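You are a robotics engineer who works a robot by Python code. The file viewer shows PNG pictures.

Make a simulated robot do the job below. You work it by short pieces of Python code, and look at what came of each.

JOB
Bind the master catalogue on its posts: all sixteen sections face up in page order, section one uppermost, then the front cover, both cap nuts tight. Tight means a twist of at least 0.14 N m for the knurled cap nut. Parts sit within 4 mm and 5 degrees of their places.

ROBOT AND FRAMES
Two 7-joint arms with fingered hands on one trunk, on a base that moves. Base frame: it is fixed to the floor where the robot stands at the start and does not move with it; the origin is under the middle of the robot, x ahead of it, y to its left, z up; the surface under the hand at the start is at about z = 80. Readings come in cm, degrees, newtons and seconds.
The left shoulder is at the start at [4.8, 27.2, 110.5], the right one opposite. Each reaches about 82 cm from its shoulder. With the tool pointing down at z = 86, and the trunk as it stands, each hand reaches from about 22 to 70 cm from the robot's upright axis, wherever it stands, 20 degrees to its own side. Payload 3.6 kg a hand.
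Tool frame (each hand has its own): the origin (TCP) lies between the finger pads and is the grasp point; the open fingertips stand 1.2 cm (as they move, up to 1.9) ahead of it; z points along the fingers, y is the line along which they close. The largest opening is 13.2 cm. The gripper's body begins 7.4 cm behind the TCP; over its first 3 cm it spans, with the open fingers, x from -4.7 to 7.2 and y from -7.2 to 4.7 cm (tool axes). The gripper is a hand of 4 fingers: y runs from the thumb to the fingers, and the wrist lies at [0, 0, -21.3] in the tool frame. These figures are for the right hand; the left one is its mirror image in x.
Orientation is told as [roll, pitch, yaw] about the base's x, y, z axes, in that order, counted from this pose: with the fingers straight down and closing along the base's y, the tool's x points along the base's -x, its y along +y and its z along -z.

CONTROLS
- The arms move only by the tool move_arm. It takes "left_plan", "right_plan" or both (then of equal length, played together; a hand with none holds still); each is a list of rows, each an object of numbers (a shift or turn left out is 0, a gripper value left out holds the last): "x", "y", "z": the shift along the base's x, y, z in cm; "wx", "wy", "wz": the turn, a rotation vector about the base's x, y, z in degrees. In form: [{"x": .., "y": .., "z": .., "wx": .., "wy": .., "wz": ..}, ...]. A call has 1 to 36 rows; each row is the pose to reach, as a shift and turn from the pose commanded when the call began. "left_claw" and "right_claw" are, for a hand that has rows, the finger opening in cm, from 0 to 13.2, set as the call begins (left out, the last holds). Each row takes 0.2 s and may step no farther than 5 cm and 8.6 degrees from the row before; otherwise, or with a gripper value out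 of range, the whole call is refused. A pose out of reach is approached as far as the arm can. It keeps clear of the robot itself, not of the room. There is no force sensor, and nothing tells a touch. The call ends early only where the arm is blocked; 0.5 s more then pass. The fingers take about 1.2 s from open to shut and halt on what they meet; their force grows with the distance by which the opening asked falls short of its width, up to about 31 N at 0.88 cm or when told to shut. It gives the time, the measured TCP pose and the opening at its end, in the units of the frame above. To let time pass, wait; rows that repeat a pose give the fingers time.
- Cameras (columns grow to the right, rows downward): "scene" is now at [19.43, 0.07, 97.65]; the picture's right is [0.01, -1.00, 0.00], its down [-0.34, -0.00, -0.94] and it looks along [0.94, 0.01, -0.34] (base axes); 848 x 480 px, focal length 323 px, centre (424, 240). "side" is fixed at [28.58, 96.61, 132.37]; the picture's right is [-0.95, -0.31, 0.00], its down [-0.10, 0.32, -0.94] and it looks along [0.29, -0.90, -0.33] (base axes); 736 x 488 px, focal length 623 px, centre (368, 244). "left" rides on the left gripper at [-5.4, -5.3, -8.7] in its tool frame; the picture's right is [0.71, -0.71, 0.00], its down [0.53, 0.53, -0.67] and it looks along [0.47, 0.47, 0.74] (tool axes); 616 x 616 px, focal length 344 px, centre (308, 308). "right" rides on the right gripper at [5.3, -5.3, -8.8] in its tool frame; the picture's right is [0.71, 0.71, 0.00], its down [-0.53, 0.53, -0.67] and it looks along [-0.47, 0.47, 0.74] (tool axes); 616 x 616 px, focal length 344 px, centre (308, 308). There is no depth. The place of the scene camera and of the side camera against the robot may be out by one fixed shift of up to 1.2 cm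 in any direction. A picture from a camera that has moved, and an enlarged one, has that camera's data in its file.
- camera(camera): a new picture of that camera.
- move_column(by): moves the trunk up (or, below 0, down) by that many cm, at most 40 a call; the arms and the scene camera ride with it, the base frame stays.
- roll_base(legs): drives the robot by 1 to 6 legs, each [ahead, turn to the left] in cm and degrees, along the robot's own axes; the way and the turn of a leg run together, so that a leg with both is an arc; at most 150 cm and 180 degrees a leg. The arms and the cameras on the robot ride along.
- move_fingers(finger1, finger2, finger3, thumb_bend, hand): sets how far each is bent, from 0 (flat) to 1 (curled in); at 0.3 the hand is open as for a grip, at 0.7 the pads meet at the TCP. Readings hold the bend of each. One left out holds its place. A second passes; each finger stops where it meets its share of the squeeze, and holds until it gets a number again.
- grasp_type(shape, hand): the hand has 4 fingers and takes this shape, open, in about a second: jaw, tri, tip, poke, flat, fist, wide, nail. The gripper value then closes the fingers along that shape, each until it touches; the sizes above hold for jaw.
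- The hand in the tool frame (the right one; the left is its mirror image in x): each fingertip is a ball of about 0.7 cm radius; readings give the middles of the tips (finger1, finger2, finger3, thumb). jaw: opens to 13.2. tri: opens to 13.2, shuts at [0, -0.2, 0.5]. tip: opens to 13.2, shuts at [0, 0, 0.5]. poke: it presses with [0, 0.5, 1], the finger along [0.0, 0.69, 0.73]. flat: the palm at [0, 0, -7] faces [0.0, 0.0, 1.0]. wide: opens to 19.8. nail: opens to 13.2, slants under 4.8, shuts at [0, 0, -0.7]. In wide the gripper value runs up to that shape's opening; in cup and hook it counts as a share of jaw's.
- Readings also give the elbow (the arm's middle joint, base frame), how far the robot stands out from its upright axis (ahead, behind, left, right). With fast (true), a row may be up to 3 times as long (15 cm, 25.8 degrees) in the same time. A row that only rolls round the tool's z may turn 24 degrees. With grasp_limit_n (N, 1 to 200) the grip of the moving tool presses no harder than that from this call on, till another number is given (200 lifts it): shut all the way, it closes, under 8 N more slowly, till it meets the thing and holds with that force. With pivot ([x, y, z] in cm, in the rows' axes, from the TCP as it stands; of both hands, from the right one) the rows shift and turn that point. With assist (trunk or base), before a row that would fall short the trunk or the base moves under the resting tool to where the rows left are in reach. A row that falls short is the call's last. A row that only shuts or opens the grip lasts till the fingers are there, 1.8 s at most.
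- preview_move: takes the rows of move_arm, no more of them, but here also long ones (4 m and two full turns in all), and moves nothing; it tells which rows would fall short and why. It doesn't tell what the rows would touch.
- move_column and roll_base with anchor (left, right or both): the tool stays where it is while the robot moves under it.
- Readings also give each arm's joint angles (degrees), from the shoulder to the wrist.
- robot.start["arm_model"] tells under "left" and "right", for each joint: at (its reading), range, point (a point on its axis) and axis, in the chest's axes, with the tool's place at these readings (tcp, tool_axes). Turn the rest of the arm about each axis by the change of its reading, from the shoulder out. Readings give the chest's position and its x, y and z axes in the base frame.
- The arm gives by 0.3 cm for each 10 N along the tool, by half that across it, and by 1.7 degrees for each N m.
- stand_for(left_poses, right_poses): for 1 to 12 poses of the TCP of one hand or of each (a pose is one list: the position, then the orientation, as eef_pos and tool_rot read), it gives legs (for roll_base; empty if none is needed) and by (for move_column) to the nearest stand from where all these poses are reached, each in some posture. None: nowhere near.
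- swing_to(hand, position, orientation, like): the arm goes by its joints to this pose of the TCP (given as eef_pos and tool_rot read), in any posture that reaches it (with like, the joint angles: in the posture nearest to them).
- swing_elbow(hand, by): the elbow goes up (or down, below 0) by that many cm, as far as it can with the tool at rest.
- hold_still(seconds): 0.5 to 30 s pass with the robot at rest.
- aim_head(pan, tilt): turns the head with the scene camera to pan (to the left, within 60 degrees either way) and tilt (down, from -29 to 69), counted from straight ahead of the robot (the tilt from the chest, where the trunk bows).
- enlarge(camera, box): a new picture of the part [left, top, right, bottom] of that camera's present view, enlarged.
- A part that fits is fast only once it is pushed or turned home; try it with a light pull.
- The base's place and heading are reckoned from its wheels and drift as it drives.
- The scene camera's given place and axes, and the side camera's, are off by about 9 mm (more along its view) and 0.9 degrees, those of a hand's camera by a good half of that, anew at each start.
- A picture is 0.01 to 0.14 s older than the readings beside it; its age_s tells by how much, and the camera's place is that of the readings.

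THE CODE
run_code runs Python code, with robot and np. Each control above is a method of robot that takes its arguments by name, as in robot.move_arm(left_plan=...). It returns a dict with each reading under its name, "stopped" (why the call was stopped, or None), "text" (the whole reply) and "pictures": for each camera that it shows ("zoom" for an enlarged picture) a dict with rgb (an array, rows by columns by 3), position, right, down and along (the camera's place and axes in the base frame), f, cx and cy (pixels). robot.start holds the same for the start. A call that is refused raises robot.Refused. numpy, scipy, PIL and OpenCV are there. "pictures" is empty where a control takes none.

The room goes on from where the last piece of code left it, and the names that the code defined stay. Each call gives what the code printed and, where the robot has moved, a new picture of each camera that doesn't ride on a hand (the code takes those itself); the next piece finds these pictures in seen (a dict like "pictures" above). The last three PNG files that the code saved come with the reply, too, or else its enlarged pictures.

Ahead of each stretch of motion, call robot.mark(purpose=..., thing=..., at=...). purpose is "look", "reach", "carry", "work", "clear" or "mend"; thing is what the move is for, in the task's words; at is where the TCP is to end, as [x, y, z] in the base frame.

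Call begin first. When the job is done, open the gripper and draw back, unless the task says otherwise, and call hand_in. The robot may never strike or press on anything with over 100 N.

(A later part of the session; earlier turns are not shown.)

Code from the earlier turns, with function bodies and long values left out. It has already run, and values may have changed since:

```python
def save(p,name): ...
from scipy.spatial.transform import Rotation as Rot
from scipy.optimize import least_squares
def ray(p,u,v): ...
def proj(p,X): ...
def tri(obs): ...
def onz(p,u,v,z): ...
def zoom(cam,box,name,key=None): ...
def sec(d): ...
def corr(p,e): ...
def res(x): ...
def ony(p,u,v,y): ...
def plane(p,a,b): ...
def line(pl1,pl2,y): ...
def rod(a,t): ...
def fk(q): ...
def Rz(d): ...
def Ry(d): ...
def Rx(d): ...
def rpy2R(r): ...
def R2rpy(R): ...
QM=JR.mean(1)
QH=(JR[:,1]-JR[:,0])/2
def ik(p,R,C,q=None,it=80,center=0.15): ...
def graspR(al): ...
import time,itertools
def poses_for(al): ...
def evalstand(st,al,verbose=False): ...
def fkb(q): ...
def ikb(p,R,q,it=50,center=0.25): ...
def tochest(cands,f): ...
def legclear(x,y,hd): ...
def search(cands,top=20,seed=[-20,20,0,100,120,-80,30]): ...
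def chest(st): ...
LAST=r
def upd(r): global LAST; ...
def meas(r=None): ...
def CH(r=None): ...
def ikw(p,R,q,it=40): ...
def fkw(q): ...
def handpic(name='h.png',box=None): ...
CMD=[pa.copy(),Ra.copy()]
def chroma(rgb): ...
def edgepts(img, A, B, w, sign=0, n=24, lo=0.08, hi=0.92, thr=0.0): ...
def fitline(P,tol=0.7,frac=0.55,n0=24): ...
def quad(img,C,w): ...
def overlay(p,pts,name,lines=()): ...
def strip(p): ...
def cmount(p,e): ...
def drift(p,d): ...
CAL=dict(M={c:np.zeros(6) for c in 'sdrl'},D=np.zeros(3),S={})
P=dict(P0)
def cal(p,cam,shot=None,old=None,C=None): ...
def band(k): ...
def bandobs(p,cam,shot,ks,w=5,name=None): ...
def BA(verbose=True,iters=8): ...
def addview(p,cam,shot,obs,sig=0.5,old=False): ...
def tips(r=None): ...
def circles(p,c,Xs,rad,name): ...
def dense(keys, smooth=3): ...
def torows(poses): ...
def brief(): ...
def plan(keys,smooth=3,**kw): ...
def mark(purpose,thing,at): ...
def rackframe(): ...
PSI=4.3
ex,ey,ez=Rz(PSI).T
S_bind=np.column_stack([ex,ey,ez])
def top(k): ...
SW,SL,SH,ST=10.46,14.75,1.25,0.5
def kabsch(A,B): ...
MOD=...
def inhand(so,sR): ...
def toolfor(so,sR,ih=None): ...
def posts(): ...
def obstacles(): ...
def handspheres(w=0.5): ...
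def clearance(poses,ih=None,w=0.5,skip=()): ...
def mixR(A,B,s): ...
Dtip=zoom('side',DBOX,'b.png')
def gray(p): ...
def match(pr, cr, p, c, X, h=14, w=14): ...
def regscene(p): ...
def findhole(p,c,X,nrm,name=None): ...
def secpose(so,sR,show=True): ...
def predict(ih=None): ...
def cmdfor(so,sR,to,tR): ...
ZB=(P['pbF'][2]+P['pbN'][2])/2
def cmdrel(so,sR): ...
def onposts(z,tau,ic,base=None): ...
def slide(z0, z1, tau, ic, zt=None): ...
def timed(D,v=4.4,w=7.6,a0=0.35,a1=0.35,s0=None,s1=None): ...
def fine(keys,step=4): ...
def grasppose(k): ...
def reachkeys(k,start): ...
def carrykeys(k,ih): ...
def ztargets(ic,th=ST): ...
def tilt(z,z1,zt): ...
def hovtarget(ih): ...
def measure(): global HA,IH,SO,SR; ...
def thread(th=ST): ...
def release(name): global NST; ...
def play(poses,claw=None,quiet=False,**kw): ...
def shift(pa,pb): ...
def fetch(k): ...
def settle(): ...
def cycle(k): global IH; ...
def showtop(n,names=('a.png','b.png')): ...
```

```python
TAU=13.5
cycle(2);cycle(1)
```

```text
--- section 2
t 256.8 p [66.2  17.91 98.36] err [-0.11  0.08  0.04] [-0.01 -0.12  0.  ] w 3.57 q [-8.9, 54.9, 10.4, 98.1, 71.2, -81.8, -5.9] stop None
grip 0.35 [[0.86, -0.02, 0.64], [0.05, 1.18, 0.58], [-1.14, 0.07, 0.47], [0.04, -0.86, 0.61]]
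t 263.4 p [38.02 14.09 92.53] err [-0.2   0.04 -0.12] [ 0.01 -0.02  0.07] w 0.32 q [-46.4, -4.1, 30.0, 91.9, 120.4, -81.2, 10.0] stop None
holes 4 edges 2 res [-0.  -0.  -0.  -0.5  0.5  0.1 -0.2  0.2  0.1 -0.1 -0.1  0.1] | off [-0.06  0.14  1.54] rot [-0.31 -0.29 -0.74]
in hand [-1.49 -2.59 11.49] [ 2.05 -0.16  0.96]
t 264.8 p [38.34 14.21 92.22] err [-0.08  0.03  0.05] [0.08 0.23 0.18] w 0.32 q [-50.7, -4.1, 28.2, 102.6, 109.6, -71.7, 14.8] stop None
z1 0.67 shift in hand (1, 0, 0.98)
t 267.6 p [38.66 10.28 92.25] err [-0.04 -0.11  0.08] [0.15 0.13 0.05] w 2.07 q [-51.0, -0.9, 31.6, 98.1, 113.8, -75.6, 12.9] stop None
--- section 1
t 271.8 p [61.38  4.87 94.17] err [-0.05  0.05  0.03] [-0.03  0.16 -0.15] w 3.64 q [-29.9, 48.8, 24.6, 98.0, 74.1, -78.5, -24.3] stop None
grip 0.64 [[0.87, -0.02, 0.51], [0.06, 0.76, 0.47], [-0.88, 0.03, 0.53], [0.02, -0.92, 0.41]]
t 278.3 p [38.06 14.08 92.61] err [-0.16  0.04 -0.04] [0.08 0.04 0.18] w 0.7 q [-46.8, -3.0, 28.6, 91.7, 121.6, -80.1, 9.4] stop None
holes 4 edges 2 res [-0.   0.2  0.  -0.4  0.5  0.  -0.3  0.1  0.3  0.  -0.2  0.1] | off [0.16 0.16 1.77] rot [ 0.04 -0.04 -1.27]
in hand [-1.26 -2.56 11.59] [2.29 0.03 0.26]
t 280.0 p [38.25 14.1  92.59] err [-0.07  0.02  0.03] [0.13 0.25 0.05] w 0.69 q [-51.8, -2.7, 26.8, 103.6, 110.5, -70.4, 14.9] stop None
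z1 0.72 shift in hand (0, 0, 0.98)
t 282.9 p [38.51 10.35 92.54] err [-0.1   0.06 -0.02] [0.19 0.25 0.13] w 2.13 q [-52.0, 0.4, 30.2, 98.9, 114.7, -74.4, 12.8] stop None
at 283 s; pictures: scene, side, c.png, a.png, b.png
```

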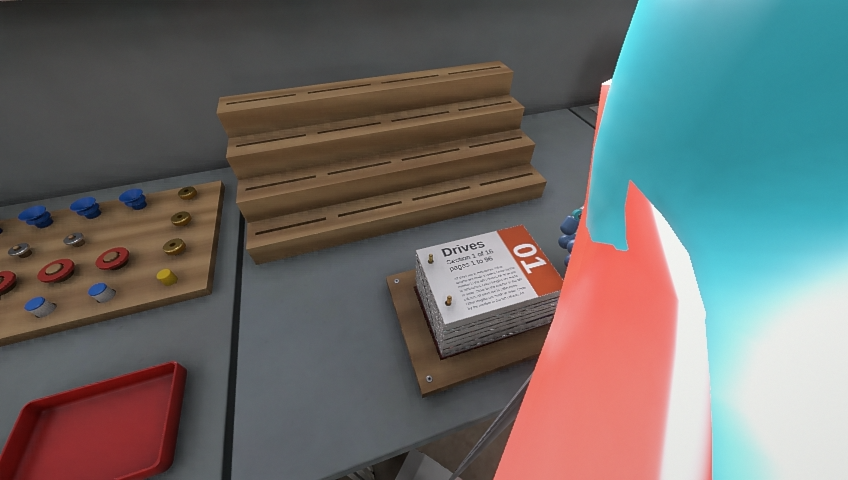

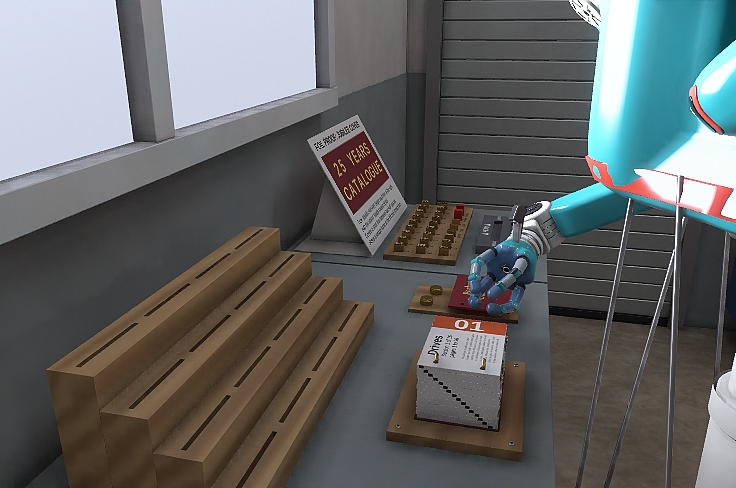

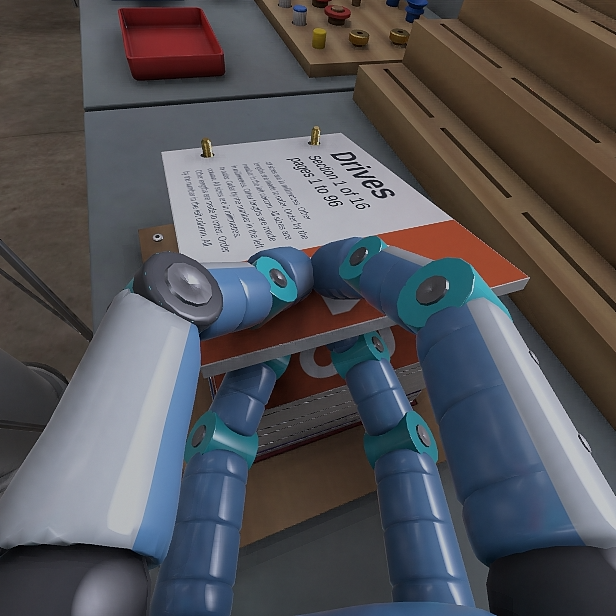

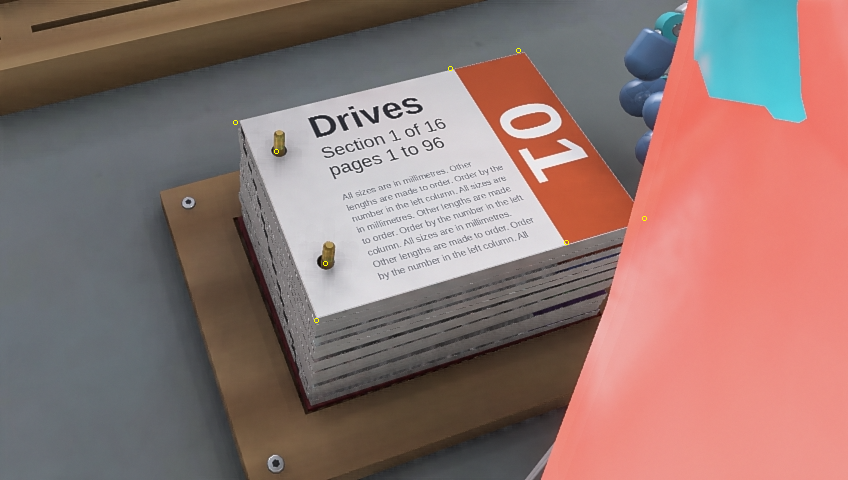

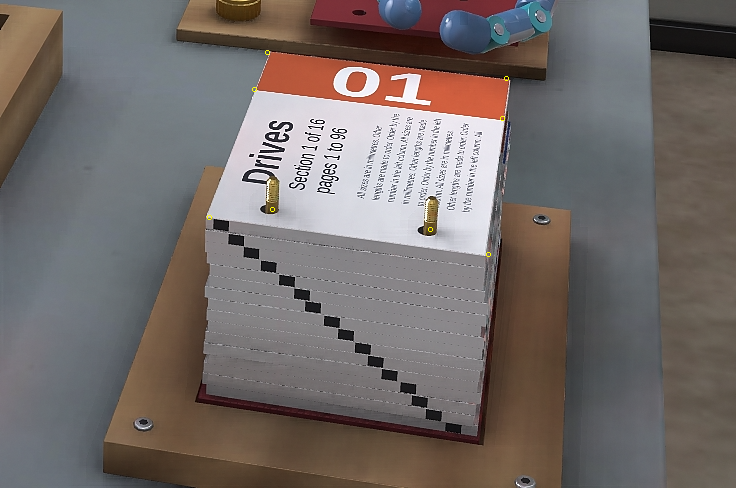

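```python
for n in ('fBL','fBR','fFL','fFR','hF','hN','nL','nR'): print(n,P[n],Rz(-PSI)@P[n])
CC=np.mean([P[n] for n in('fBL','fBR','fFL','fFR')],0);print(CC,S_bind.T@(CC-(P['hF']+P['hN'])/2))
def down(camaz):
    # tool straight down, hand camera toward azimuth camaz (table frame)
    c=Rz(PSI+camaz)@[1,0,0];z=-ez;w=np.cross(z,c);return np.column_stack([(c+w)/2**.5,(w-c)/2**.5,z])
qn=np.array(LAST['right_joint angles'])
def track(keys,q):
    out=[]
    for p,R in fine(keys,12)+[keys[-1]]:
        q,e,pts=ikw(p,R,q,it=12);out.append((np.min(QH-np.abs(q-QM)),e))
    return q,round(min(o[0] for o in out)),round(max(o[1] for o in out),2),pts[3]
for az in (90,0,180):
    R=down(az)
    q,m,e,el=track([tuple(CMD),(CC+14*ez,R),(CC,R)],qn);print(az,'cover',q.round(0),m,e,el)
    pc=posts()-6.15*ey-1*ez
    q2,m,e,el=track([(CC,R),(CC+14*ez,R),(pc+5*ez,R),(pc,R)],q);print('   stack',q2.round(0),m,e,el)
    for n in('ptF','ptN'):
        q3,m,e,el=track([(pc,R),(P[n],R)],q2);print('   ',n,q3.round(0),m,e,el)
    q3,m,e,el=track([(CC,R),(P['nR'],R)],q);print('    nut',q3.round(0),m,e,el)
zoom('side',[395,255,535,345],'a.png');zoom('side',[410,278,450,314],'b.png');
```

```text
fBL [46.55 -5.42 83.32] [46.01 -8.9  83.32]
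fBR [ 47.79 -20.65  83.27] [ 46.11 -24.18  83.27]
fFL [35.73 -6.22 83.38] [35.17 -8.88 83.38]
fFR [ 36.85 -21.33  83.42] [ 35.14 -24.03  83.42]
hF [44.26 -6.96 83.38] [ 43.62 -10.26  83.38]
hN [38.28 -7.43 83.36] [ 37.61 -10.28  83.36]
nL [51.49 -9.41 82.42] [ 50.64 -13.24  82.42]
nR [ 50.86 -14.75  82.43] [ 49.61 -18.52  82.43]
[ 41.73 -13.41  83.35] [-0.01 -6.23 -0.02]
90 cover [-44.   8.  45. 101.  37. -79.  31.] 10 0.0 [ 14.56  -6.97 112.28]
   stack [-19.  47. -29. 134.  28. -90. 130.] 0 0.78 [ 37.34  -9.1  114.07]
    ptF [ -1.  48. -37. 129.  36. -93. 138.] 10 0.0 [ 43.6   -2.85 113.21]
    ptN [ -6.  42. -42. 134.  26. -99. 141.] 9 0.0 [ 39.66  -3.04 110.81]
    nut [-34.  21.  44.  86.  39. -79.  33.] 22 0.0 [ 23.53  -9.12 111.44]
0 cover [-42.   6.  48. 102.  35. -81. 118.] 8 0.0 [ 14.65  -5.73 111.38]
   stack [ -29.  -11.    6.  134.   -5. -105.  157.] 0 1.09 [ 13.62   6.97 107.13]
    ptF [ -17.  -15.    5.  128.  -13. -109.  158.] 6 0.0 [ 17.02  12.69 105.69]
    ptN [ -29.  -17.   -6.  133.  -17. -105.  161.] 6 0.0 [ 11.66  10.31 107.83]
    nut [-32.  19.  48.  86.  36. -81. 120.] 24 0.0 [ 23.58  -7.78 110.41]
180 cover [-44.   8.  44. 101.  38. -79. -58.] 11 0.0 [ 14.56  -7.37 112.57]
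   stack [-16.  51. -33. 134.  30. -88.  44.] 0 0.78 [ 39.23  -9.06 115.11]
    ptF [  5.  54. -46. 129.  39. -88.  55.] 9 0.0 [ 46.94  -2.28 115.78]
    ptN [  2.  49. -52. 135.  30. -93.  61.] 9 0.0 [ 44.56  -1.98 113.43]
    nut [-34.  22.  44.  86.  40. -79. -57.] 22 0.0 [ 23.54  -9.27 111.56]
at 283 s; pictures: a.png, b.png
```

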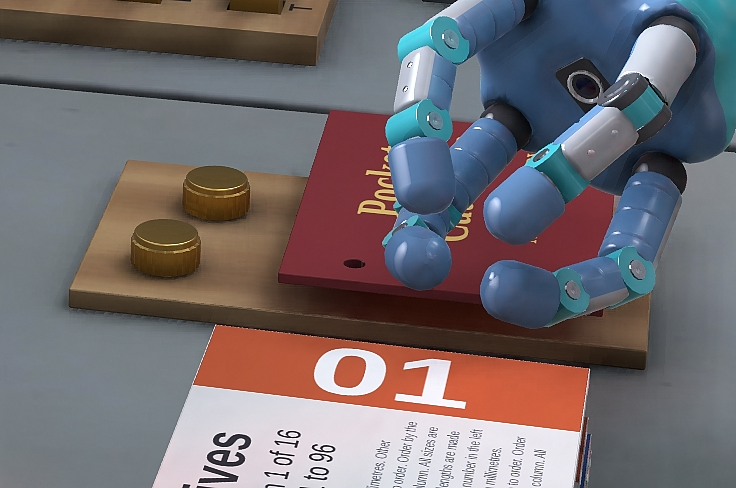

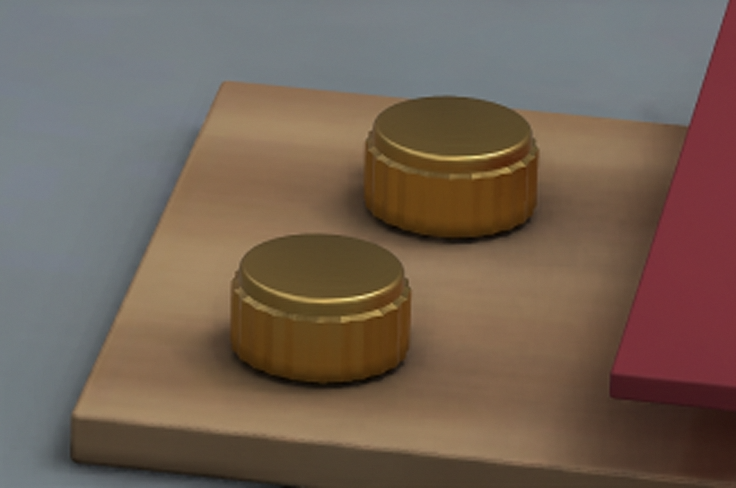

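```python
def arc(a,t,st=(4.87,29.8,45.7)):
    x,y,hd=st;mn=99
    for i in range(40):
        hd+=t/80;x+=a/40*np.cos(np.radians(hd));y+=a/40*np.sin(np.radians(hd));hd+=t/80;mn=min(mn,legclear(x,y,hd))
    return x,y,hd,mn
cands=[]
for a,t in itertools.product((-8,-12,-16,-20),(0,-8,-16,-24)):
    x,y,hd,mn=arc(a,t);cands.append((x,y,hd,28,0,a,t,mn))
pc=posts()-6.15*ey-1*ez;Rv=down(135)
q=np.tile(np.array([-30,20,30,95,40,-80,0.]),(len(cands),1));M=[];QQ=[]
for X in (CC+12*ez,CC,CC+12*ez,pc+5*ez,pc,P['nR']+10*ez,P['nR'],P['nL'],P['nL']+12*ez,P['ptF']+4*ez,P['ptF'],P['ptN']+4*ez,P['ptN']):
    p,R=tochest(cands,lambda al:(X,Rv));q,e,_=ikb(p,R,q,it=30);M.append((QH-np.abs(q-QM)).min(1)-20*np.maximum(e-.05,0));QQ.append(q)
M=np.array(M).T
for c,m,q1,q2 in zip(cands,M,QQ[6],QQ[-1]): print(np.round(c[5:],1),np.round(c[:3],1),m.round(0),q1.round(0),q2.round(0))
```

```text
[-8.   0.   5.2] [-0.7 24.1 45.7] [17. 24. 16. 12. 19. 41. 50. 54. 35. 22. 27. 14. 20.] [-16.  86. -55.  85.  95. -20.  30.] [ 37.  58. -78. 124.  48. -75. 120.]
[-8.  -8.   5.3] [-1.1 24.5 37.7] [22. 29. 20. 18. 25. 45. 63. 58. 39. 29. 35. 20. 26.] [ -1.  82. -59.  81.  89. -30.  29.] [ 47.  51. -84. 118.  53. -73. 115.]
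[ -8.  -16.    5.3] [-1.4 24.9 29.7] [29. 41. 29. 25. 32. 50. 68. 64. 44. 37. 43. 28. 33.] [ 15.  77. -66.  76.  88. -38.  26.] [ 55.  44. -89. 111.  58. -70. 109.]
[ -8.  -24.    5.4] [-1.7 25.4 21.7] [28. 46. 34. 28. 39. 57. 66. 68. 52. 39. 45. 35. 41.] [ 28.  68. -71.  68.  87. -45.  21.] [ 61.  37. -92. 103.  62. -68. 102.]
[-12.    0.    5.3] [-3.5 21.2 45.7] [19. 26. 18. 19. 26. 43. 55. 57. 38. 30. 35. 21. 26.] [-11.  84. -54.  83.  92. -26.  32.] [ 42.  56. -78. 118.  53. -72. 116.]
[-12.   -8.    5.4] [-4.1 21.8 37.7] [27. 35. 24. 26. 32. 49. 66. 63. 43. 36. 43. 28. 34.] [  5.  79. -59.  78.  89. -35.  29.] [ 51.  49. -84. 110.  58. -70. 110.]
[-12.  -16.    5.4] [-4.6 22.5 29.7] [29. 47. 33. 28. 39. 55. 68. 70. 50. 39. 45. 36. 41.] [ 20.  72. -66.  70.  88. -42.  25.] [ 58.  42. -88. 103.  63. -68. 103.]
[-12.  -24.    5.5] [-5.  23.2 21.7] [27. 45. 39. 29. 40. 60. 58. 60. 55. 41. 46. 44. 48.] [ 32.  62. -69.  60.  87. -49.  18.] [ 63.  34. -91.  94.  67. -67.  96.]
[-16.    0.    5.4] [-6.3 18.3 45.7] [23. 30. 20. 25. 33. 46. 61. 62. 42. 36. 43. 28. 34.] [ -5.  81. -53.  79.  91. -31.  32.] [ 47.  54. -79. 110.  59. -70. 111.]
[-16.   -8.    5.5] [-7.1 19.2 37.7] [28. 41. 30. 28. 39. 53. 71. 69. 49. 38. 45. 36. 42.] [ 11.  76. -60.  73.  90. -40.  28.] [ 55.  47. -84. 102.  63. -68. 105.]
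[-16.  -16.    5.5] [-7.7 20.  29.7] [28. 46. 37. 29. 40. 62. 61. 63. 57. 40. 46. 44. 48.] [ 25.  67. -64.  63.  88. -47.  22.] [ 61.  39. -88.  93.  68. -67.  97.]
[-16.  -24.    5.6] [-8.3 21.  21.7] [25. 44. 38. 30. 41. 55. 46. 48. 52. 42. 47. 45. 49.] [ 36.  56. -67.  48.  88. -53.  14.] [ 65.  30. -89.  84.  71. -66.  88.]
[-20.    0.    5.5] [-9.1 15.5 45.7] [27. 35. 24. 27. 38. 50. 67. 67. 47. 37. 44. 37. 42.] [  1.  78. -53.  75.  91. -37.  32.] [ 51.  52. -80. 102.  64. -68. 106.]
[-20.   -8.    5.6] [-10.1  16.5  37.7] [28. 46. 35. 29. 40. 59. 64. 65. 55. 39. 46. 43. 48.] [ 16.  71. -59.  66.  89. -44.  26.] [ 58.  44. -84.  93.  68. -67.  98.]
[-20.  -16.    5.6] [-10.9  17.6  29.7] [26. 44. 40. 30. 40. 57. 51. 52. 54. 41. 47. 44. 49.] [ 29.  61. -63.  53.  88. -51.  19.] [ 63.  35. -87.  83.  72. -66.  90.]
[-20.  -24.    5.7] [-11.6  18.8  21.7] [23. 42. 36. 31. 41. 51. 28. 28. 49. 42. 43. 45. 48.] [ 41.  46. -64.  30.  88. -56.   5.] [ 66.  25. -88.  72.  75. -66.  80.]
at 283 s; pictures: none, as the robot has not moved
```

```python
mark('reach','front cover',CC)
r=upd(robot.roll_base(legs=[[-12,-20]]));print(r['text'])
CMD=list(meas())
```

```text
t: 285.0
left_eef_pos: [21.52, 67.69, 152.54]
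left_tool_rot: [0.0, 0.1, 26.0]
left_gripper_width: 13.18
left_shape: jaw
left_bend: [0.3, 0.3, 0.3, 0.3]
left_fingertips: [[-7.26, -0.01, 0.49], [-0.08, 7.24, 0.54], [7.34, 0.07, 0.5], [-0.01, -7.29, 0.56]]
left_joint angles: [133.4, 62.7, -96.4, 67.2, -52.7, 115.3, -55.2]
left_elbow: [-3.92, 69.22, 160.13]
right_eef_pos: [20.46, -6.83, 92.47]
right_tool_rot: [-67.4, 48.2, 160.7]
right_gripper_width: 2.13
right_shape: jaw
right_bend: [0.64, 0.64, 0.64, 0.64]
right_fingertips: [[1.73, -0.03, 0.55], [0.15, 1.74, 0.46], [-1.79, 0.03, 0.48], [0.05, -1.72, 0.49]]
right_joint angles: [-52.0, 0.5, 30.2, 98.9, 114.7, -74.4, 12.9]
right_elbow: [-12.62, -11.18, 114.08]
trunk travel left (down, up): [-63.0, 4.6]
robot x, y, heading: [-4.6, 22.54, 25.7]
stands out: [51.4, 29.7, 49.3, 52.6]
chest position: [-4.55, 22.56, 135.29]
chest axes: [[0.8992, 0.4376, -0.0016], [-0.4376, 0.8992, -0.0004], [0.0012, 0.001, 1.0]]
head pan, tilt: [-59.9, 48.0]
at 285 s; pictures: scene, side
```

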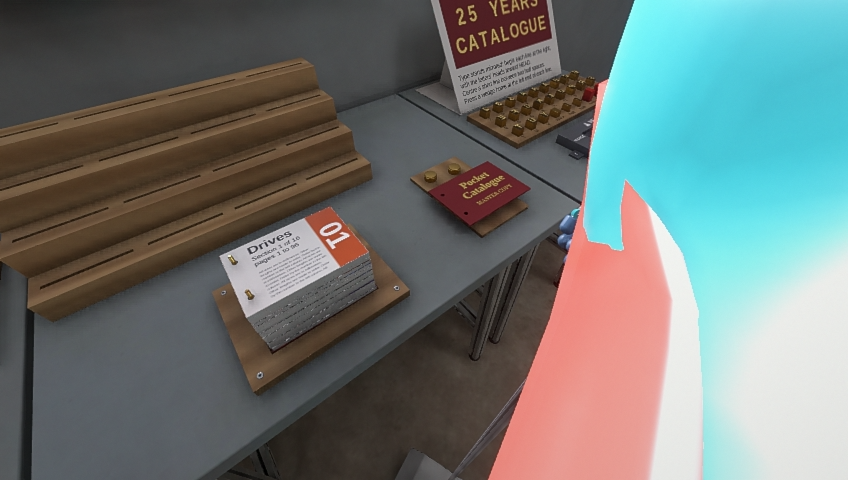

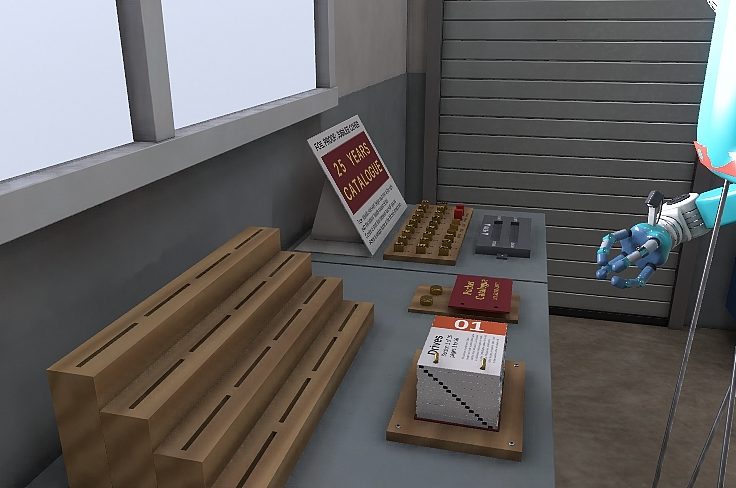

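```python
S7=zoom('scene',[200,200,420,400],'a.png');S8=zoom('scene',[400,150,541,240],'b.png');H7=handpic('x.png')
c=cal(H7,'r');print(proj(c,[P[n] for n in('sFL','sFR','sBR','ptN','ptF')]))
H7=handpic('c.png',[200,0,460,260])
for p,cam in((S7,'s'),(H7,'r')): print({n:proj(cal(p,cam),P[n]).round(1).tolist() for n in('sBL','sFL','sFR','sBR','ptF','ptN','cFL','cFR')})
print({n:proj(cal(S8,'s'),P[n]).round(1).tolist() for n in('fBL','fBR','fFL','fFR','hF','hN','nL','nR')})
```

```text
[[195.43  86.03]
 [306.53 180.06]
 [409.44 134.48]
 [239.43 -19.99]
 [291.97 -26.08]]
{'sBL': [221.4, 220.4], 'sFL': [309.8, 418.7], 'sFR': [636.6, 209.8], 'sBR': [515.4, 71.5], 'ptF': [235.1, 134.4], 'ptN': [276.2, 216.8], 'cFL': [339.2, 364.8], 'cFR': [591.3, 209.1]}
{'sBL': [228.9, 142.9], 'sFL': [-10.8, 203.8], 'sFR': [252.4, 426.6], 'sBR': [496.2, 318.6], 'ptF': [217.9, -61.8], 'ptN': [93.4, -47.4], 'cFL': [46.2, 215.5], 'cFR': [252.8, 385.1]}
{'fBL': [204.7, 218.4], 'fBR': [521.3, 56.0], 'fFL': [429.1, 397.7], 'fFR': [753.1, 200.9], 'hF': [282.0, 237.2], 'hN': [407.0, 335.0], 'nL': [217.4, 126.6], 'nR': [344.2, 86.6]}
at 285 s; pictures: b.png, x.png, c.png
```

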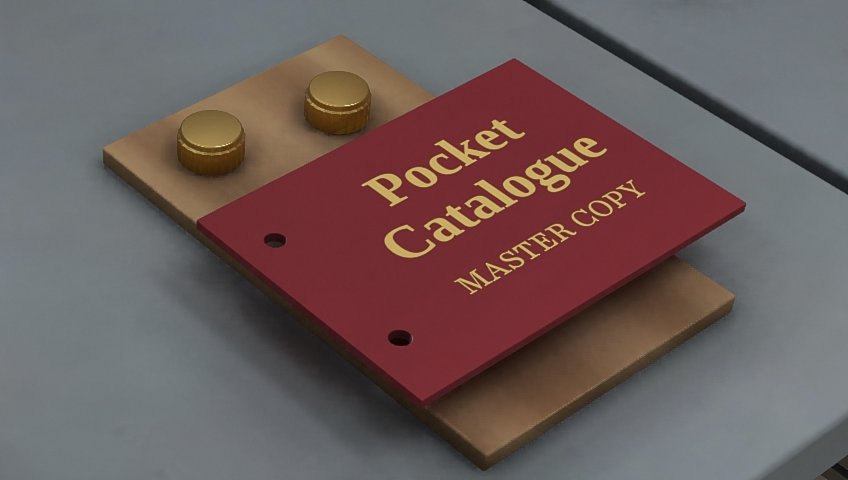

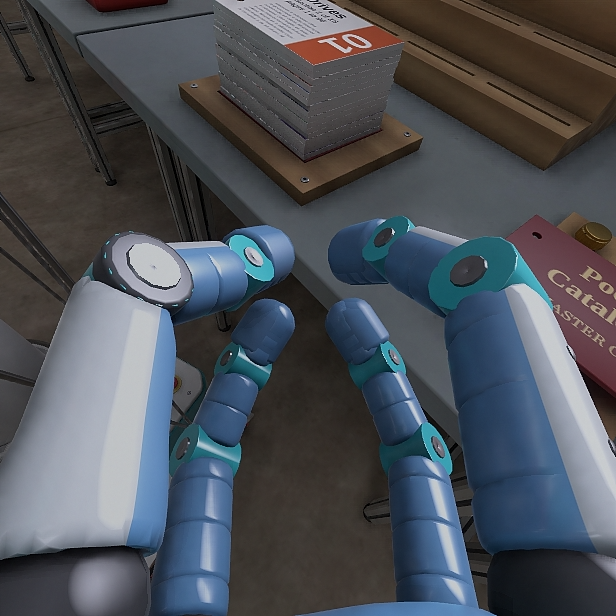

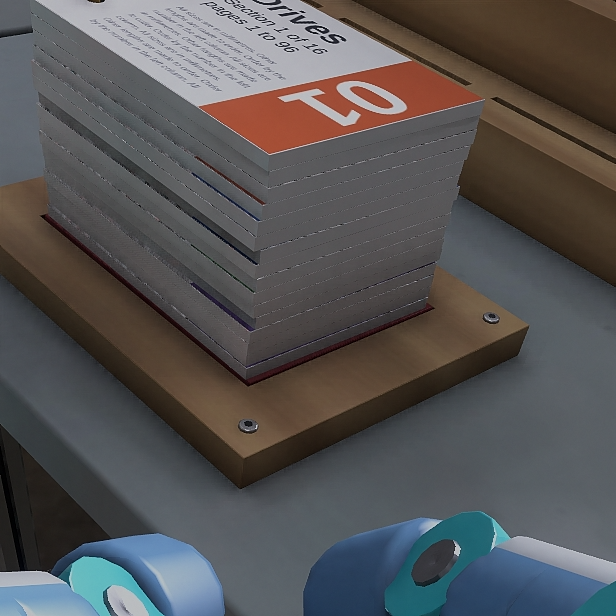

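```python
S7=zoom('scene',[205,240,420,390],'a.png');print({n:proj(cal(S7,'s'),P[n]).round(1).tolist() for n in('sBL','sFL','sFR','sBR','ptF','ptN','cFL','cFR')})
S9=zoom('scene',[200,235,341,315],'b.png');print({n:proj(cal(S9,'s'),P[n]).round(1).tolist() for n in('sBL','ptF','ptN')})
D8=zoom('side',[405,255,528,336],'c.png');print({n:proj(cal(D8,'d'),P[n]).round(1).tolist() for n in('fBL','fBR','fFL','fFR','hF','hN','nL','nR')})
```

```text
{'sBL': [145.9, 165.9], 'sFL': [263.8, 430.2], 'sFR': [699.5, 151.7], 'sBR': [537.9, -32.6], 'ptF': [164.1, 51.2], 'ptN': [218.9, 161.0], 'cFL': [303.0, 358.4], 'cFR': [639.1, 150.8]}
{'sBL': [154.6, 341.0], 'ptF': [188.6, 126.0], 'ptN': [291.4, 332.0]}
{'fBL': [257.9, 304.2], 'fBR': [314.5, 118.6], 'fFL': [625.8, 342.1], 'fFR': [645.8, 147.7], 'hF': [342.9, 292.3], 'hN': [544.3, 314.0], 'nL': [128.4, 257.5], 'nR': [186.0, 195.6]}
at 285 s; pictures: a.png, b.png, c.png
```

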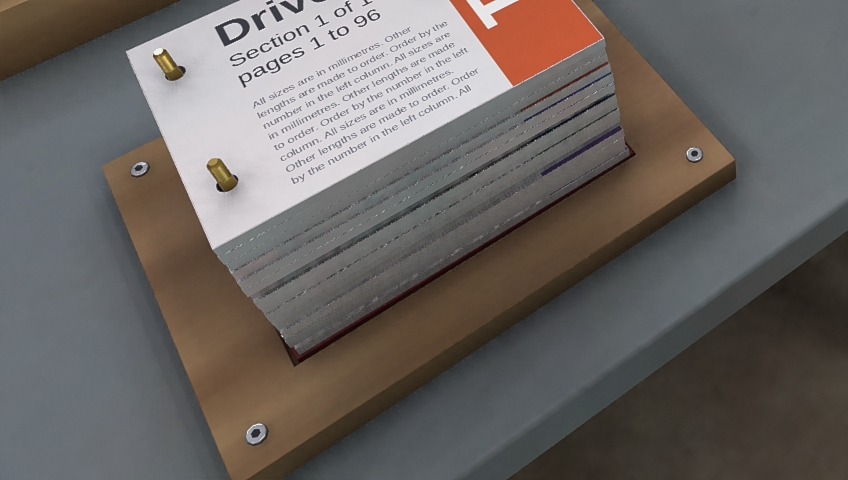

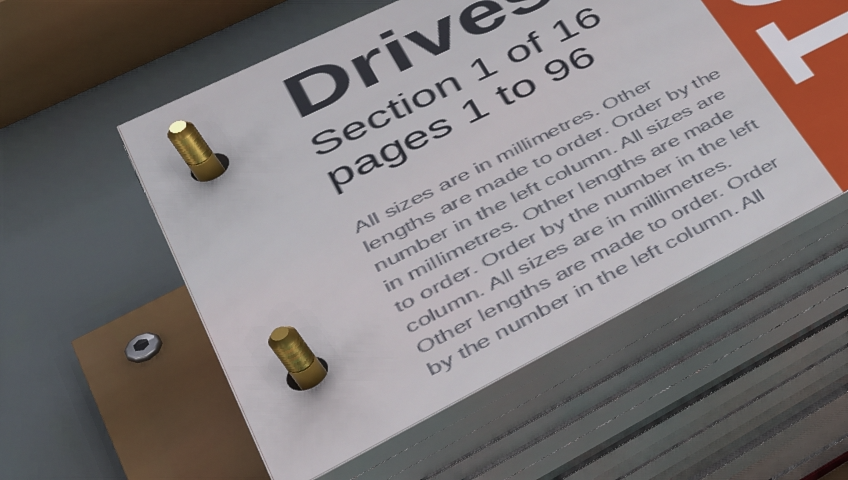

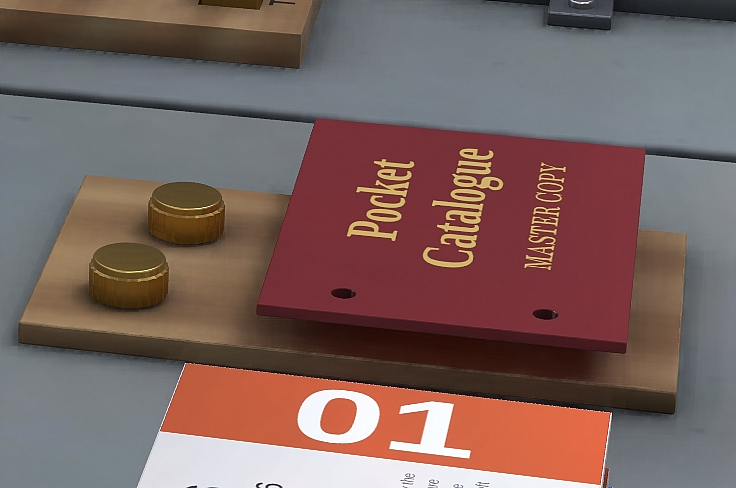

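```python
V2=[(H7,'r',dict(sFR=(247.5,425.5),sBR=(491,317.5))),
(S7,'s',dict(sBL=(140,168.5),sFL=(256.5,433.5),sFR=(694.5,154.5))),
(S9,'s',dict(ptF=(177.5,127.5),ptN=(281.5,333.5),sBL=(142,346))),
(S8,'s',dict(fBL=(196.5,221),fBR=(514.5,58),fFL=(422,400.5),fFR=(746,203.5),hF=(274.5,240.5),hN=(400,338),nL=(211.5,128.5),nR=(337.5,89)))]
cD=np.array([40,25,0.])
mv=lambda X,d:(np.asarray(X)-cD)@Rz(d[2]).T+cD+[d[0],d[1],0]
def rs(x):
    r=[]
    for p,cam,o in V2:
        c=cmount(cal(p,cam),x[3:9] if cam=='s' else x[9:15]);r+=list((proj(c,mv([P[n] for n in o],x[:3]))-np.array(list(o.values()))).ravel()/(0.8 if 'nL' not in o else 1.5))
    return np.r_[r,x[:3],x[3:9]/([.12]*3+[.15]*3),x[9:]/([.06]*3+[.1]*3)]
s=least_squares(rs,np.zeros(15));print(s.x,s.fun[:-15].round(1))
D2=s.x[:3];Pold=dict(P)
for n in P: P[n]=mv(P[n],D2)
d=CAL['D'];CAL['D']=np.r_[(Rz(D2[2])@[d[0],d[1],0])[:2]+D2[:2],d[2]+D2[2]];CAL['S']['s7']=s.x[3:9]
PSI+=D2[2];ex,ey,ez=Rz(PSI).T;S_bind=np.column_stack([ex,ey,ez])
dd=dict(fBL=(257.5,304),fBR=(315.5,118.5),fFL=(626.5,342),fFR=(646,148),hF=(343.5,293.5),hN=(545,314.5),nL=(129,257.5),nR=(186,196))
for n in dd:
    X,e=tri([(cal(S8,'s','s7'),*V2[3][2][n]),(cal(D8,'d'),*dd[n])]);print(n,X,e,X-P[n]);P[n]=X
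for n,a,b in(('ptF',(177.5,127.5),(193.5,170.5)),('ptN',(281.5,333.5),(478.5,206))):
    X,e=tri([(cal(S9,'s','s7'),*a),(cal(Dtip,'d'),*b)]);print(n,X,e,X-P[n])
CC=np.mean([P[n] for n in('fBL','fBR','fFL','fFR')],0);cy=(P['fBL']+P['fFL']-P['fBR']-P['fFR']);print(CC,np.degrees(np.arctan2(-cy[0],cy[1])),PSI)
Rc=down(180);ph=CC-0.3*ey+7*ez
poses=plan([(CMD[0]+6*ez+8*ex,mixR(CMD[1],Rc,0.4)),(ph+3*ez,mixR(CMD[1],Rc,0.9)),(ph,Rc)]);print(len(poses),min(clearance(poses,None,w=13.2)))
mark('reach','front cover',CC)
play(poses,claw=13.2)
H8=handpic('a.png')
```

```text
[-0.11  0.13  0.19 -0.01  0.16 -0.03  0.18  0.13 -0.13  0.04 -0.   -0.    0.01  0.06  0.01] [ 0.3  0.1  0.1 -0.1 -0.6 -0.7  1.6 -0.5  1.3 -1.6 -0.3  0.8 -1.3  1.3  0.6 -1.4  0.9  0.1 -0.3  0.9  0.3 -0.3 -0.3  0.2  0.5 -0.4  0.2 -0.3 -0.7
  0.7 -0.3  0.5]
fBL [46.55 -5.22 83.34] [0.0, 0.0] [0.01 0.05 0.02]
fBR [ 47.83 -20.51  83.29] [0.03, 0.03] [-0.01 -0.01  0.02]
fFL [35.71 -6.07 83.4 ] [0.0, 0.0] [-0.02  0.03  0.01]
fFR [ 36.9  -21.25  83.4 ] [0.01, 0.01] [ 0.01 -0.04 -0.03]
hF [44.25 -6.78 83.36] [0.01, 0.01] [-0.01  0.03 -0.02]
hN [38.26 -7.28 83.36] [0.0, 0.0] [-0.02  0.02 -0.01]
nL [51.51 -9.29 82.41] [0.02, 0.02] [ 0.01 -0.06 -0.01]
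nR [ 50.9  -14.62  82.41] [0.02, 0.02] [ 0.02 -0.04 -0.02]
ptF [41.66 26.16 91.29] [0.0, 0.0] [ 0.   -0.01 -0.  ]
ptN [35.67 25.68 91.3 ] [0.01, 0.01] [ 0.01 -0.02 -0.01]
[ 41.75 -13.26  83.36] 4.61837816102028 4.494692708384067
20 (5.8, 'hand0', 'cover')
t 289.3 p [ 41.88 -13.73  90.33] err [ 0.11 -0.17 -0.03] [0.14 0.01 0.21] w 13.19 q [-15.9, 56.3, -2.0, 102.9, 54.2, -80.4, -16.6] stop None
at 289 s; pictures: scene, side, a.png
```

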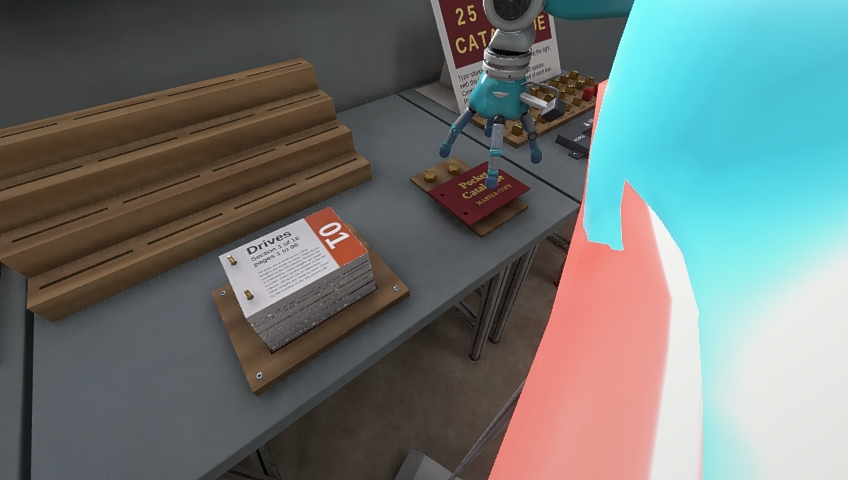

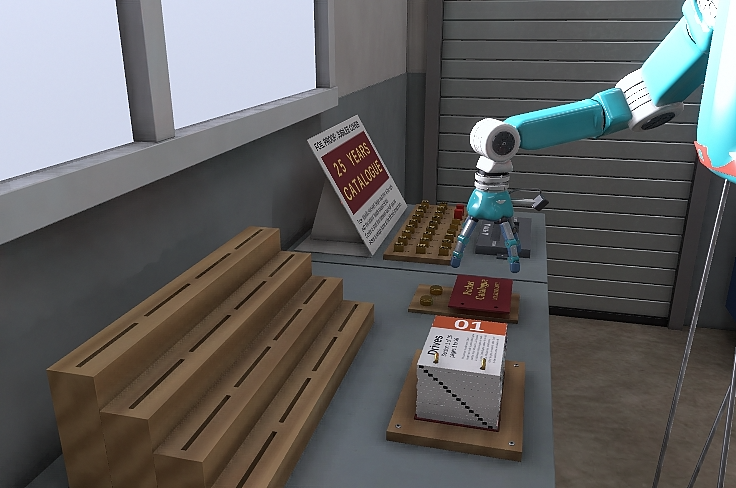

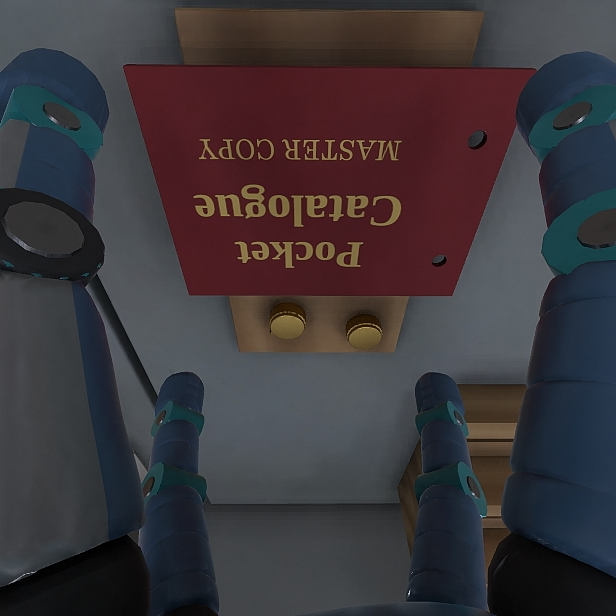

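```python
c=cal(H8,'r')
for n,uv in dict(fFR=(124,65.5),fBR=(188.5,295),fBL=(453,296),hN=(478,139.5),hF=(439.5,260),nR=(287,326),nL=(364,337.5)).items(): print(n,onz(c,*uv,P[n][2])-P[n])
r=upd(robot.grasp_type(shape='wide',hand='right'));print(r['right_fingertips'],r['right_bend'],r['right_gripper_width'])
p=zoom('side',[420,190,560,320],'a.png');circles(p,cal(p,'d'),tips(),0.15,'a.png');handpic('b.png');
```

```text
fFR [0.14 0.1  0.  ]
fBR [0.26 0.11 0.  ]
fBL [0.3  0.31 0.  ]
hN [0.14 0.26 0.  ]
hF [0.19 0.2  0.  ]
nR [0.15 0.09 0.  ]
nL [0.25 0.16 0.  ]
[[10.36, -0.05, -1.7], [0.01, 10.4, -1.65], [-10.38, -0.03, -1.63], [0.02, -10.34, -1.7]] [0.0, 0.0, 0.0, 0.02] 19.39
at 290 s; pictures: scene, side, a.png, b.png
```

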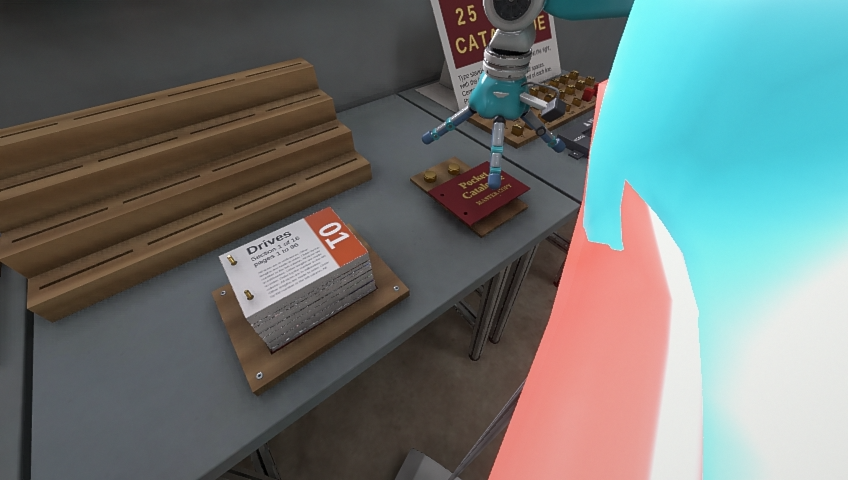

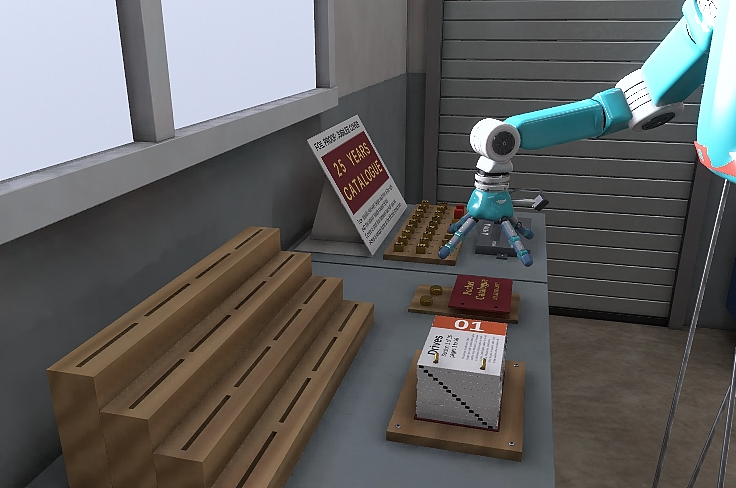

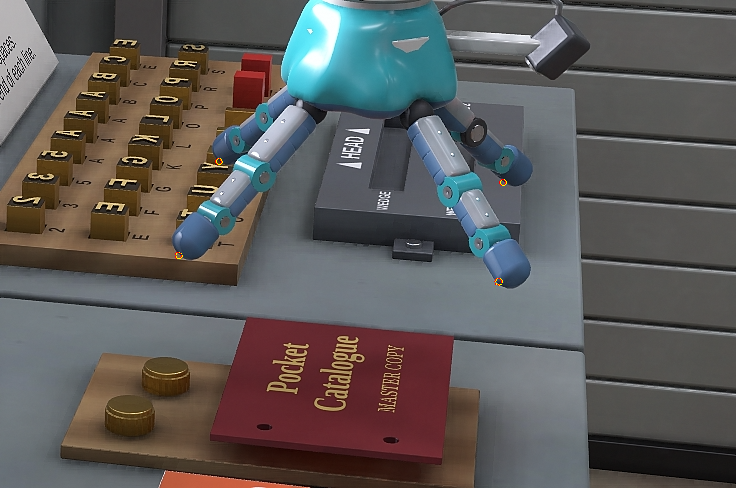

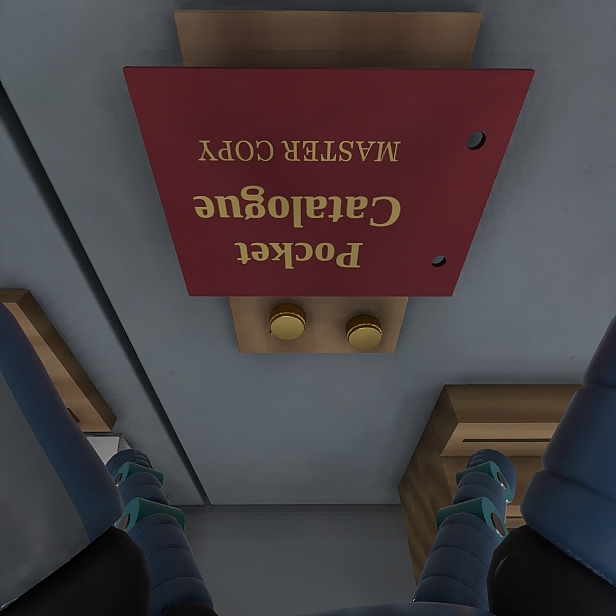

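```python
OFFC=np.array([0.2,0.17,0])
pgc=np.r_[(CC+OFFC-0.3*ey)[:2],81.8]
play(plan([(pgc,Rc)],v=2.2))
play([tuple(CMD)],claw=0);print(LAST['right_fingertips'],LAST['right_bend'])
zoom('side',[420,240,560,335],'a.png');zoom('scene',[410,130,580,240],'b.png');H9=handpic('c.png')
```

```text
t 291.8 p [ 41.96 -13.75  81.79] err [-0.01 -0.36 -0.01] [0.21 0.09 0.21] w 19.56 q [-10.9, 49.0, -9.6, 87.8, 48.4, -70.8, -22.2] stop None
t 295.9 p [ 42.12 -13.74  82.37] err [ 0.15 -0.35  0.57] [ 0.02 -0.28 -0.09] w 14.6 q [-11.2, 49.3, -9.2, 88.5, 48.4, -71.2, -21.7] stop None
[[8.15, -0.02, -0.03], [0.03, 8.64, -0.33], [-8.26, -0.05, 0.0], [0.03, -5.71, 0.78]] [0.21, 0.17, 0.21, 0.31]
at 296 s; pictures: scene, side, a.png, b.png, c.png
```

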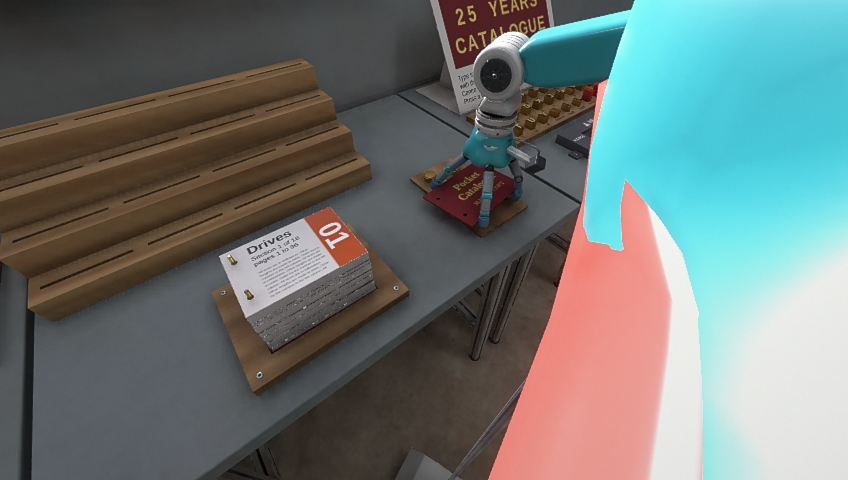

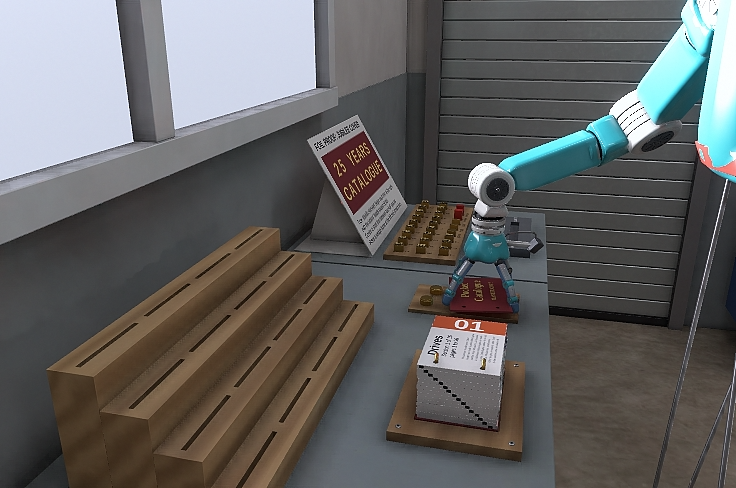

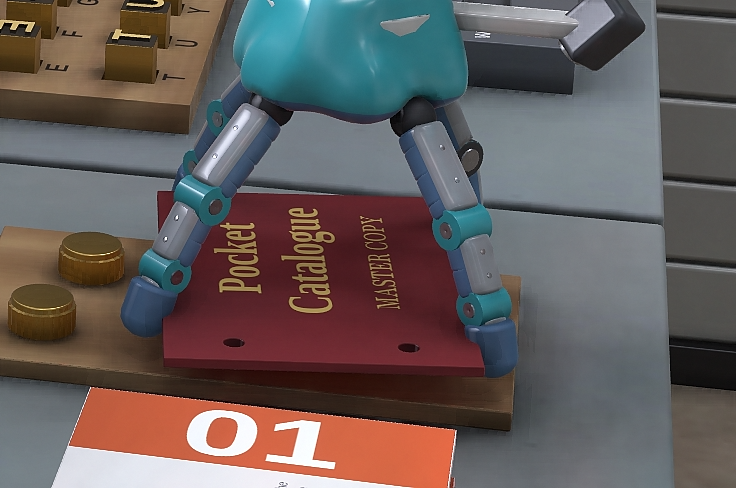

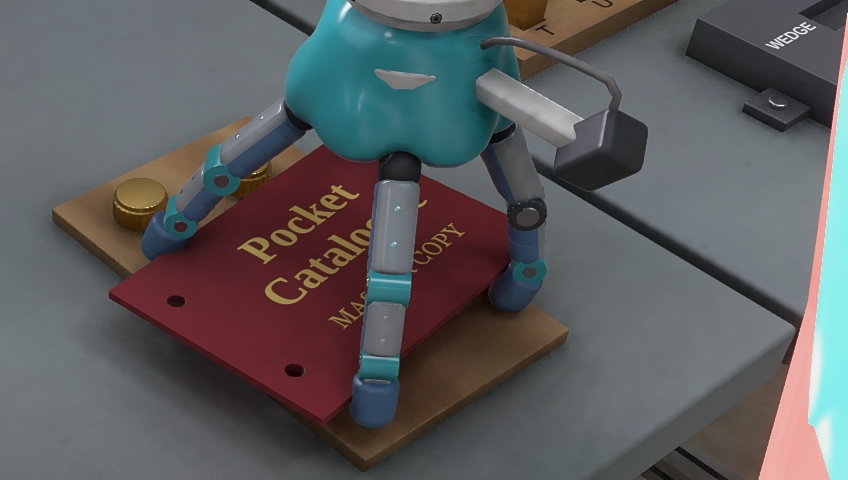

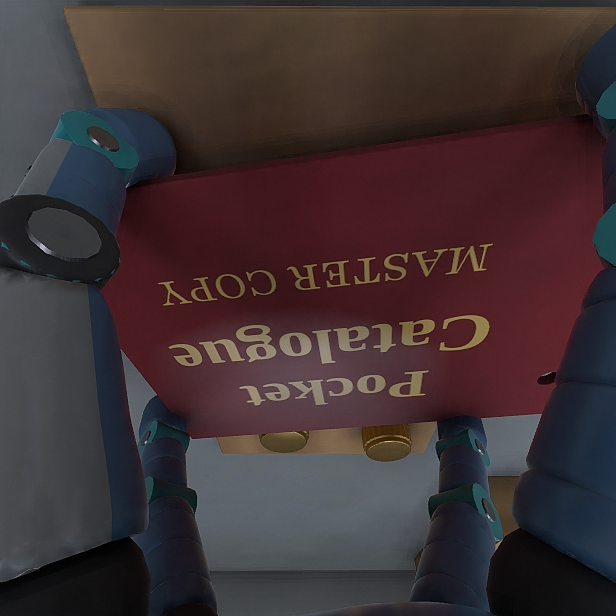

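```python
d9=zoom('side',[420,240,560,335],'x.png');s9=zoom('scene',[410,130,580,240],'x.png')
cd,cs,ch=cal(d9,'d'),cal(s9,'s','s7'),cal(H9,'r')
Fc=dict(hF=tri([(cd,233,343),(cs,176,301)]),hN=tri([(cd,409,348),(cs,294,370)]),fBL=tri([(cd,163,358),(cs,108,293)]))
for k,v in Fc.items(): print(k,v,S_bind.T@(v[0]-P[k]))
hm=(P['hF']+P['hN'])/2-0.175*ez
CM={n:S_bind.T@(P[n]-hm) for n in('hF','hN','fBL','fBR','fFL','fFR')};print(CM)
CM=dict(hF=[3,0,.175],hN=[-3,0,.175],fBL=[5.47,1.38,.175],fFL=[-5.47,1.38,.175],fBR=[5.47,-13.88,.175],fFR=[-5.47,-13.88,.175])
def fitcover(obs,o0,R0_,lines=()):
    def rs(x):
        o=o0+x[:3];R=Rot.from_rotvec(np.radians(x[3:])).as_matrix()@R0_
        r=[(proj(c,o+R@CM[n])-uv) for c,n,uv in obs]
        for c,a,b,uvs in lines:
            A,B=proj(c,o+R@CM[a]),proj(c,o+R@CM[b]);d=(B-A)/np.linalg.norm(B-A);r.append((np.array(uvs)-A)@[-d[1],d[0]])
        return np.concatenate(r+[x/50])
    s=least_squares(rs,np.zeros(6));print('res',s.fun[:-6].round(1));return o0+s.x[:3],Rot.from_rotvec(np.radians(s.x[3:])).as_matrix()@R0_
co,cR=fitcover([(cd,'hF',(233,343)),(cd,'hN',(409,348)),(cd,'fBL',(163,358)),(cd,'fBR',(158,191)),(cs,'hF',(176,301)),(cs,'hN',(294,370)),(cs,'fBL',(108,293)),(cs,'fFL',(323,414))],hm,S_bind)
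print(S_bind.T@(co-hm),np.degrees(Rot.from_matrix(S_bind.T@cR).as_rotvec()))
for n in CM: print(n,co+cR@CM[n])
print('tips in cover frame',(tips()-OFFC-co)@cR, 'world',tips())
print('tray top',tri([(cd,520,279),(cs,567,333)]),tri([(cd,514,414),(cs,365,458)]))
overlay(H9,proj(ch,[co+OFFC+cR@CM[n] for n in CM]),'a.png')
zoom('scene',[470,170,540,240],'b.png');zoom('side',[470,280,540,330],'c.png');
```

```text
hF (array([43.79, -5.63, 83.35]), [0.01, 0.01]) [-0.36  1.18 -0.01]
hN (array([37.89, -6.92, 83.49]), [0.02, 0.02]) [-0.34  0.38  0.14]
fBL (array([45.84, -3.71, 83.28]), [0.03, 0.03]) [-0.59  1.55 -0.06]
{'hF': array([3.  , 0.02, 0.18]), 'hN': array([-3.  , -0.02,  0.17]), 'fBL': array([5.42, 1.39, 0.16]), 'fBR': array([  5.5 , -13.95,   0.11]), 'fFL': array([-5.45,  1.39,  0.21]), 'fFR': array([ -5.45, -13.83,   0.21])}
res [ 0.3 -0.  -0.9 -2.5 -0.5  0.9 -0.1  0.3  0.2  0.8 -0.1 -1.3  0.  -1.   0.3  3.4]
[-0.36  0.79  0.11] [-0.01  2.14  8.02]
hF [43.76 -5.62 83.35]
hN [37.91 -6.91 83.58]
fBL [45.88 -3.73 83.27]
fFL [35.2  -6.1  83.67]
fBR [ 49.18 -18.63  83.23]
fFR [ 38.51 -21.    83.64]
tips in cover frame [[ -5.46  -1.19  -1.12]
 [  6.31  -2.49  -0.32]
 [  4.35 -14.34  -0.7 ]
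 [ -5.11 -11.11  -1.89]] world [[ 35.92  -8.45  82.37]
 [ 47.72  -7.16  82.73]
 [ 48.36 -19.15  82.4 ]
 [ 38.39 -18.06  81.57]]
tray top (array([ 35.24, -19.67,  81.06]), [0.02, 0.02]) (array([34.27, -7.77, 81.2 ]), [0.09, 0.09])
at 296 s; pictures: a.png, b.png, c.png
```

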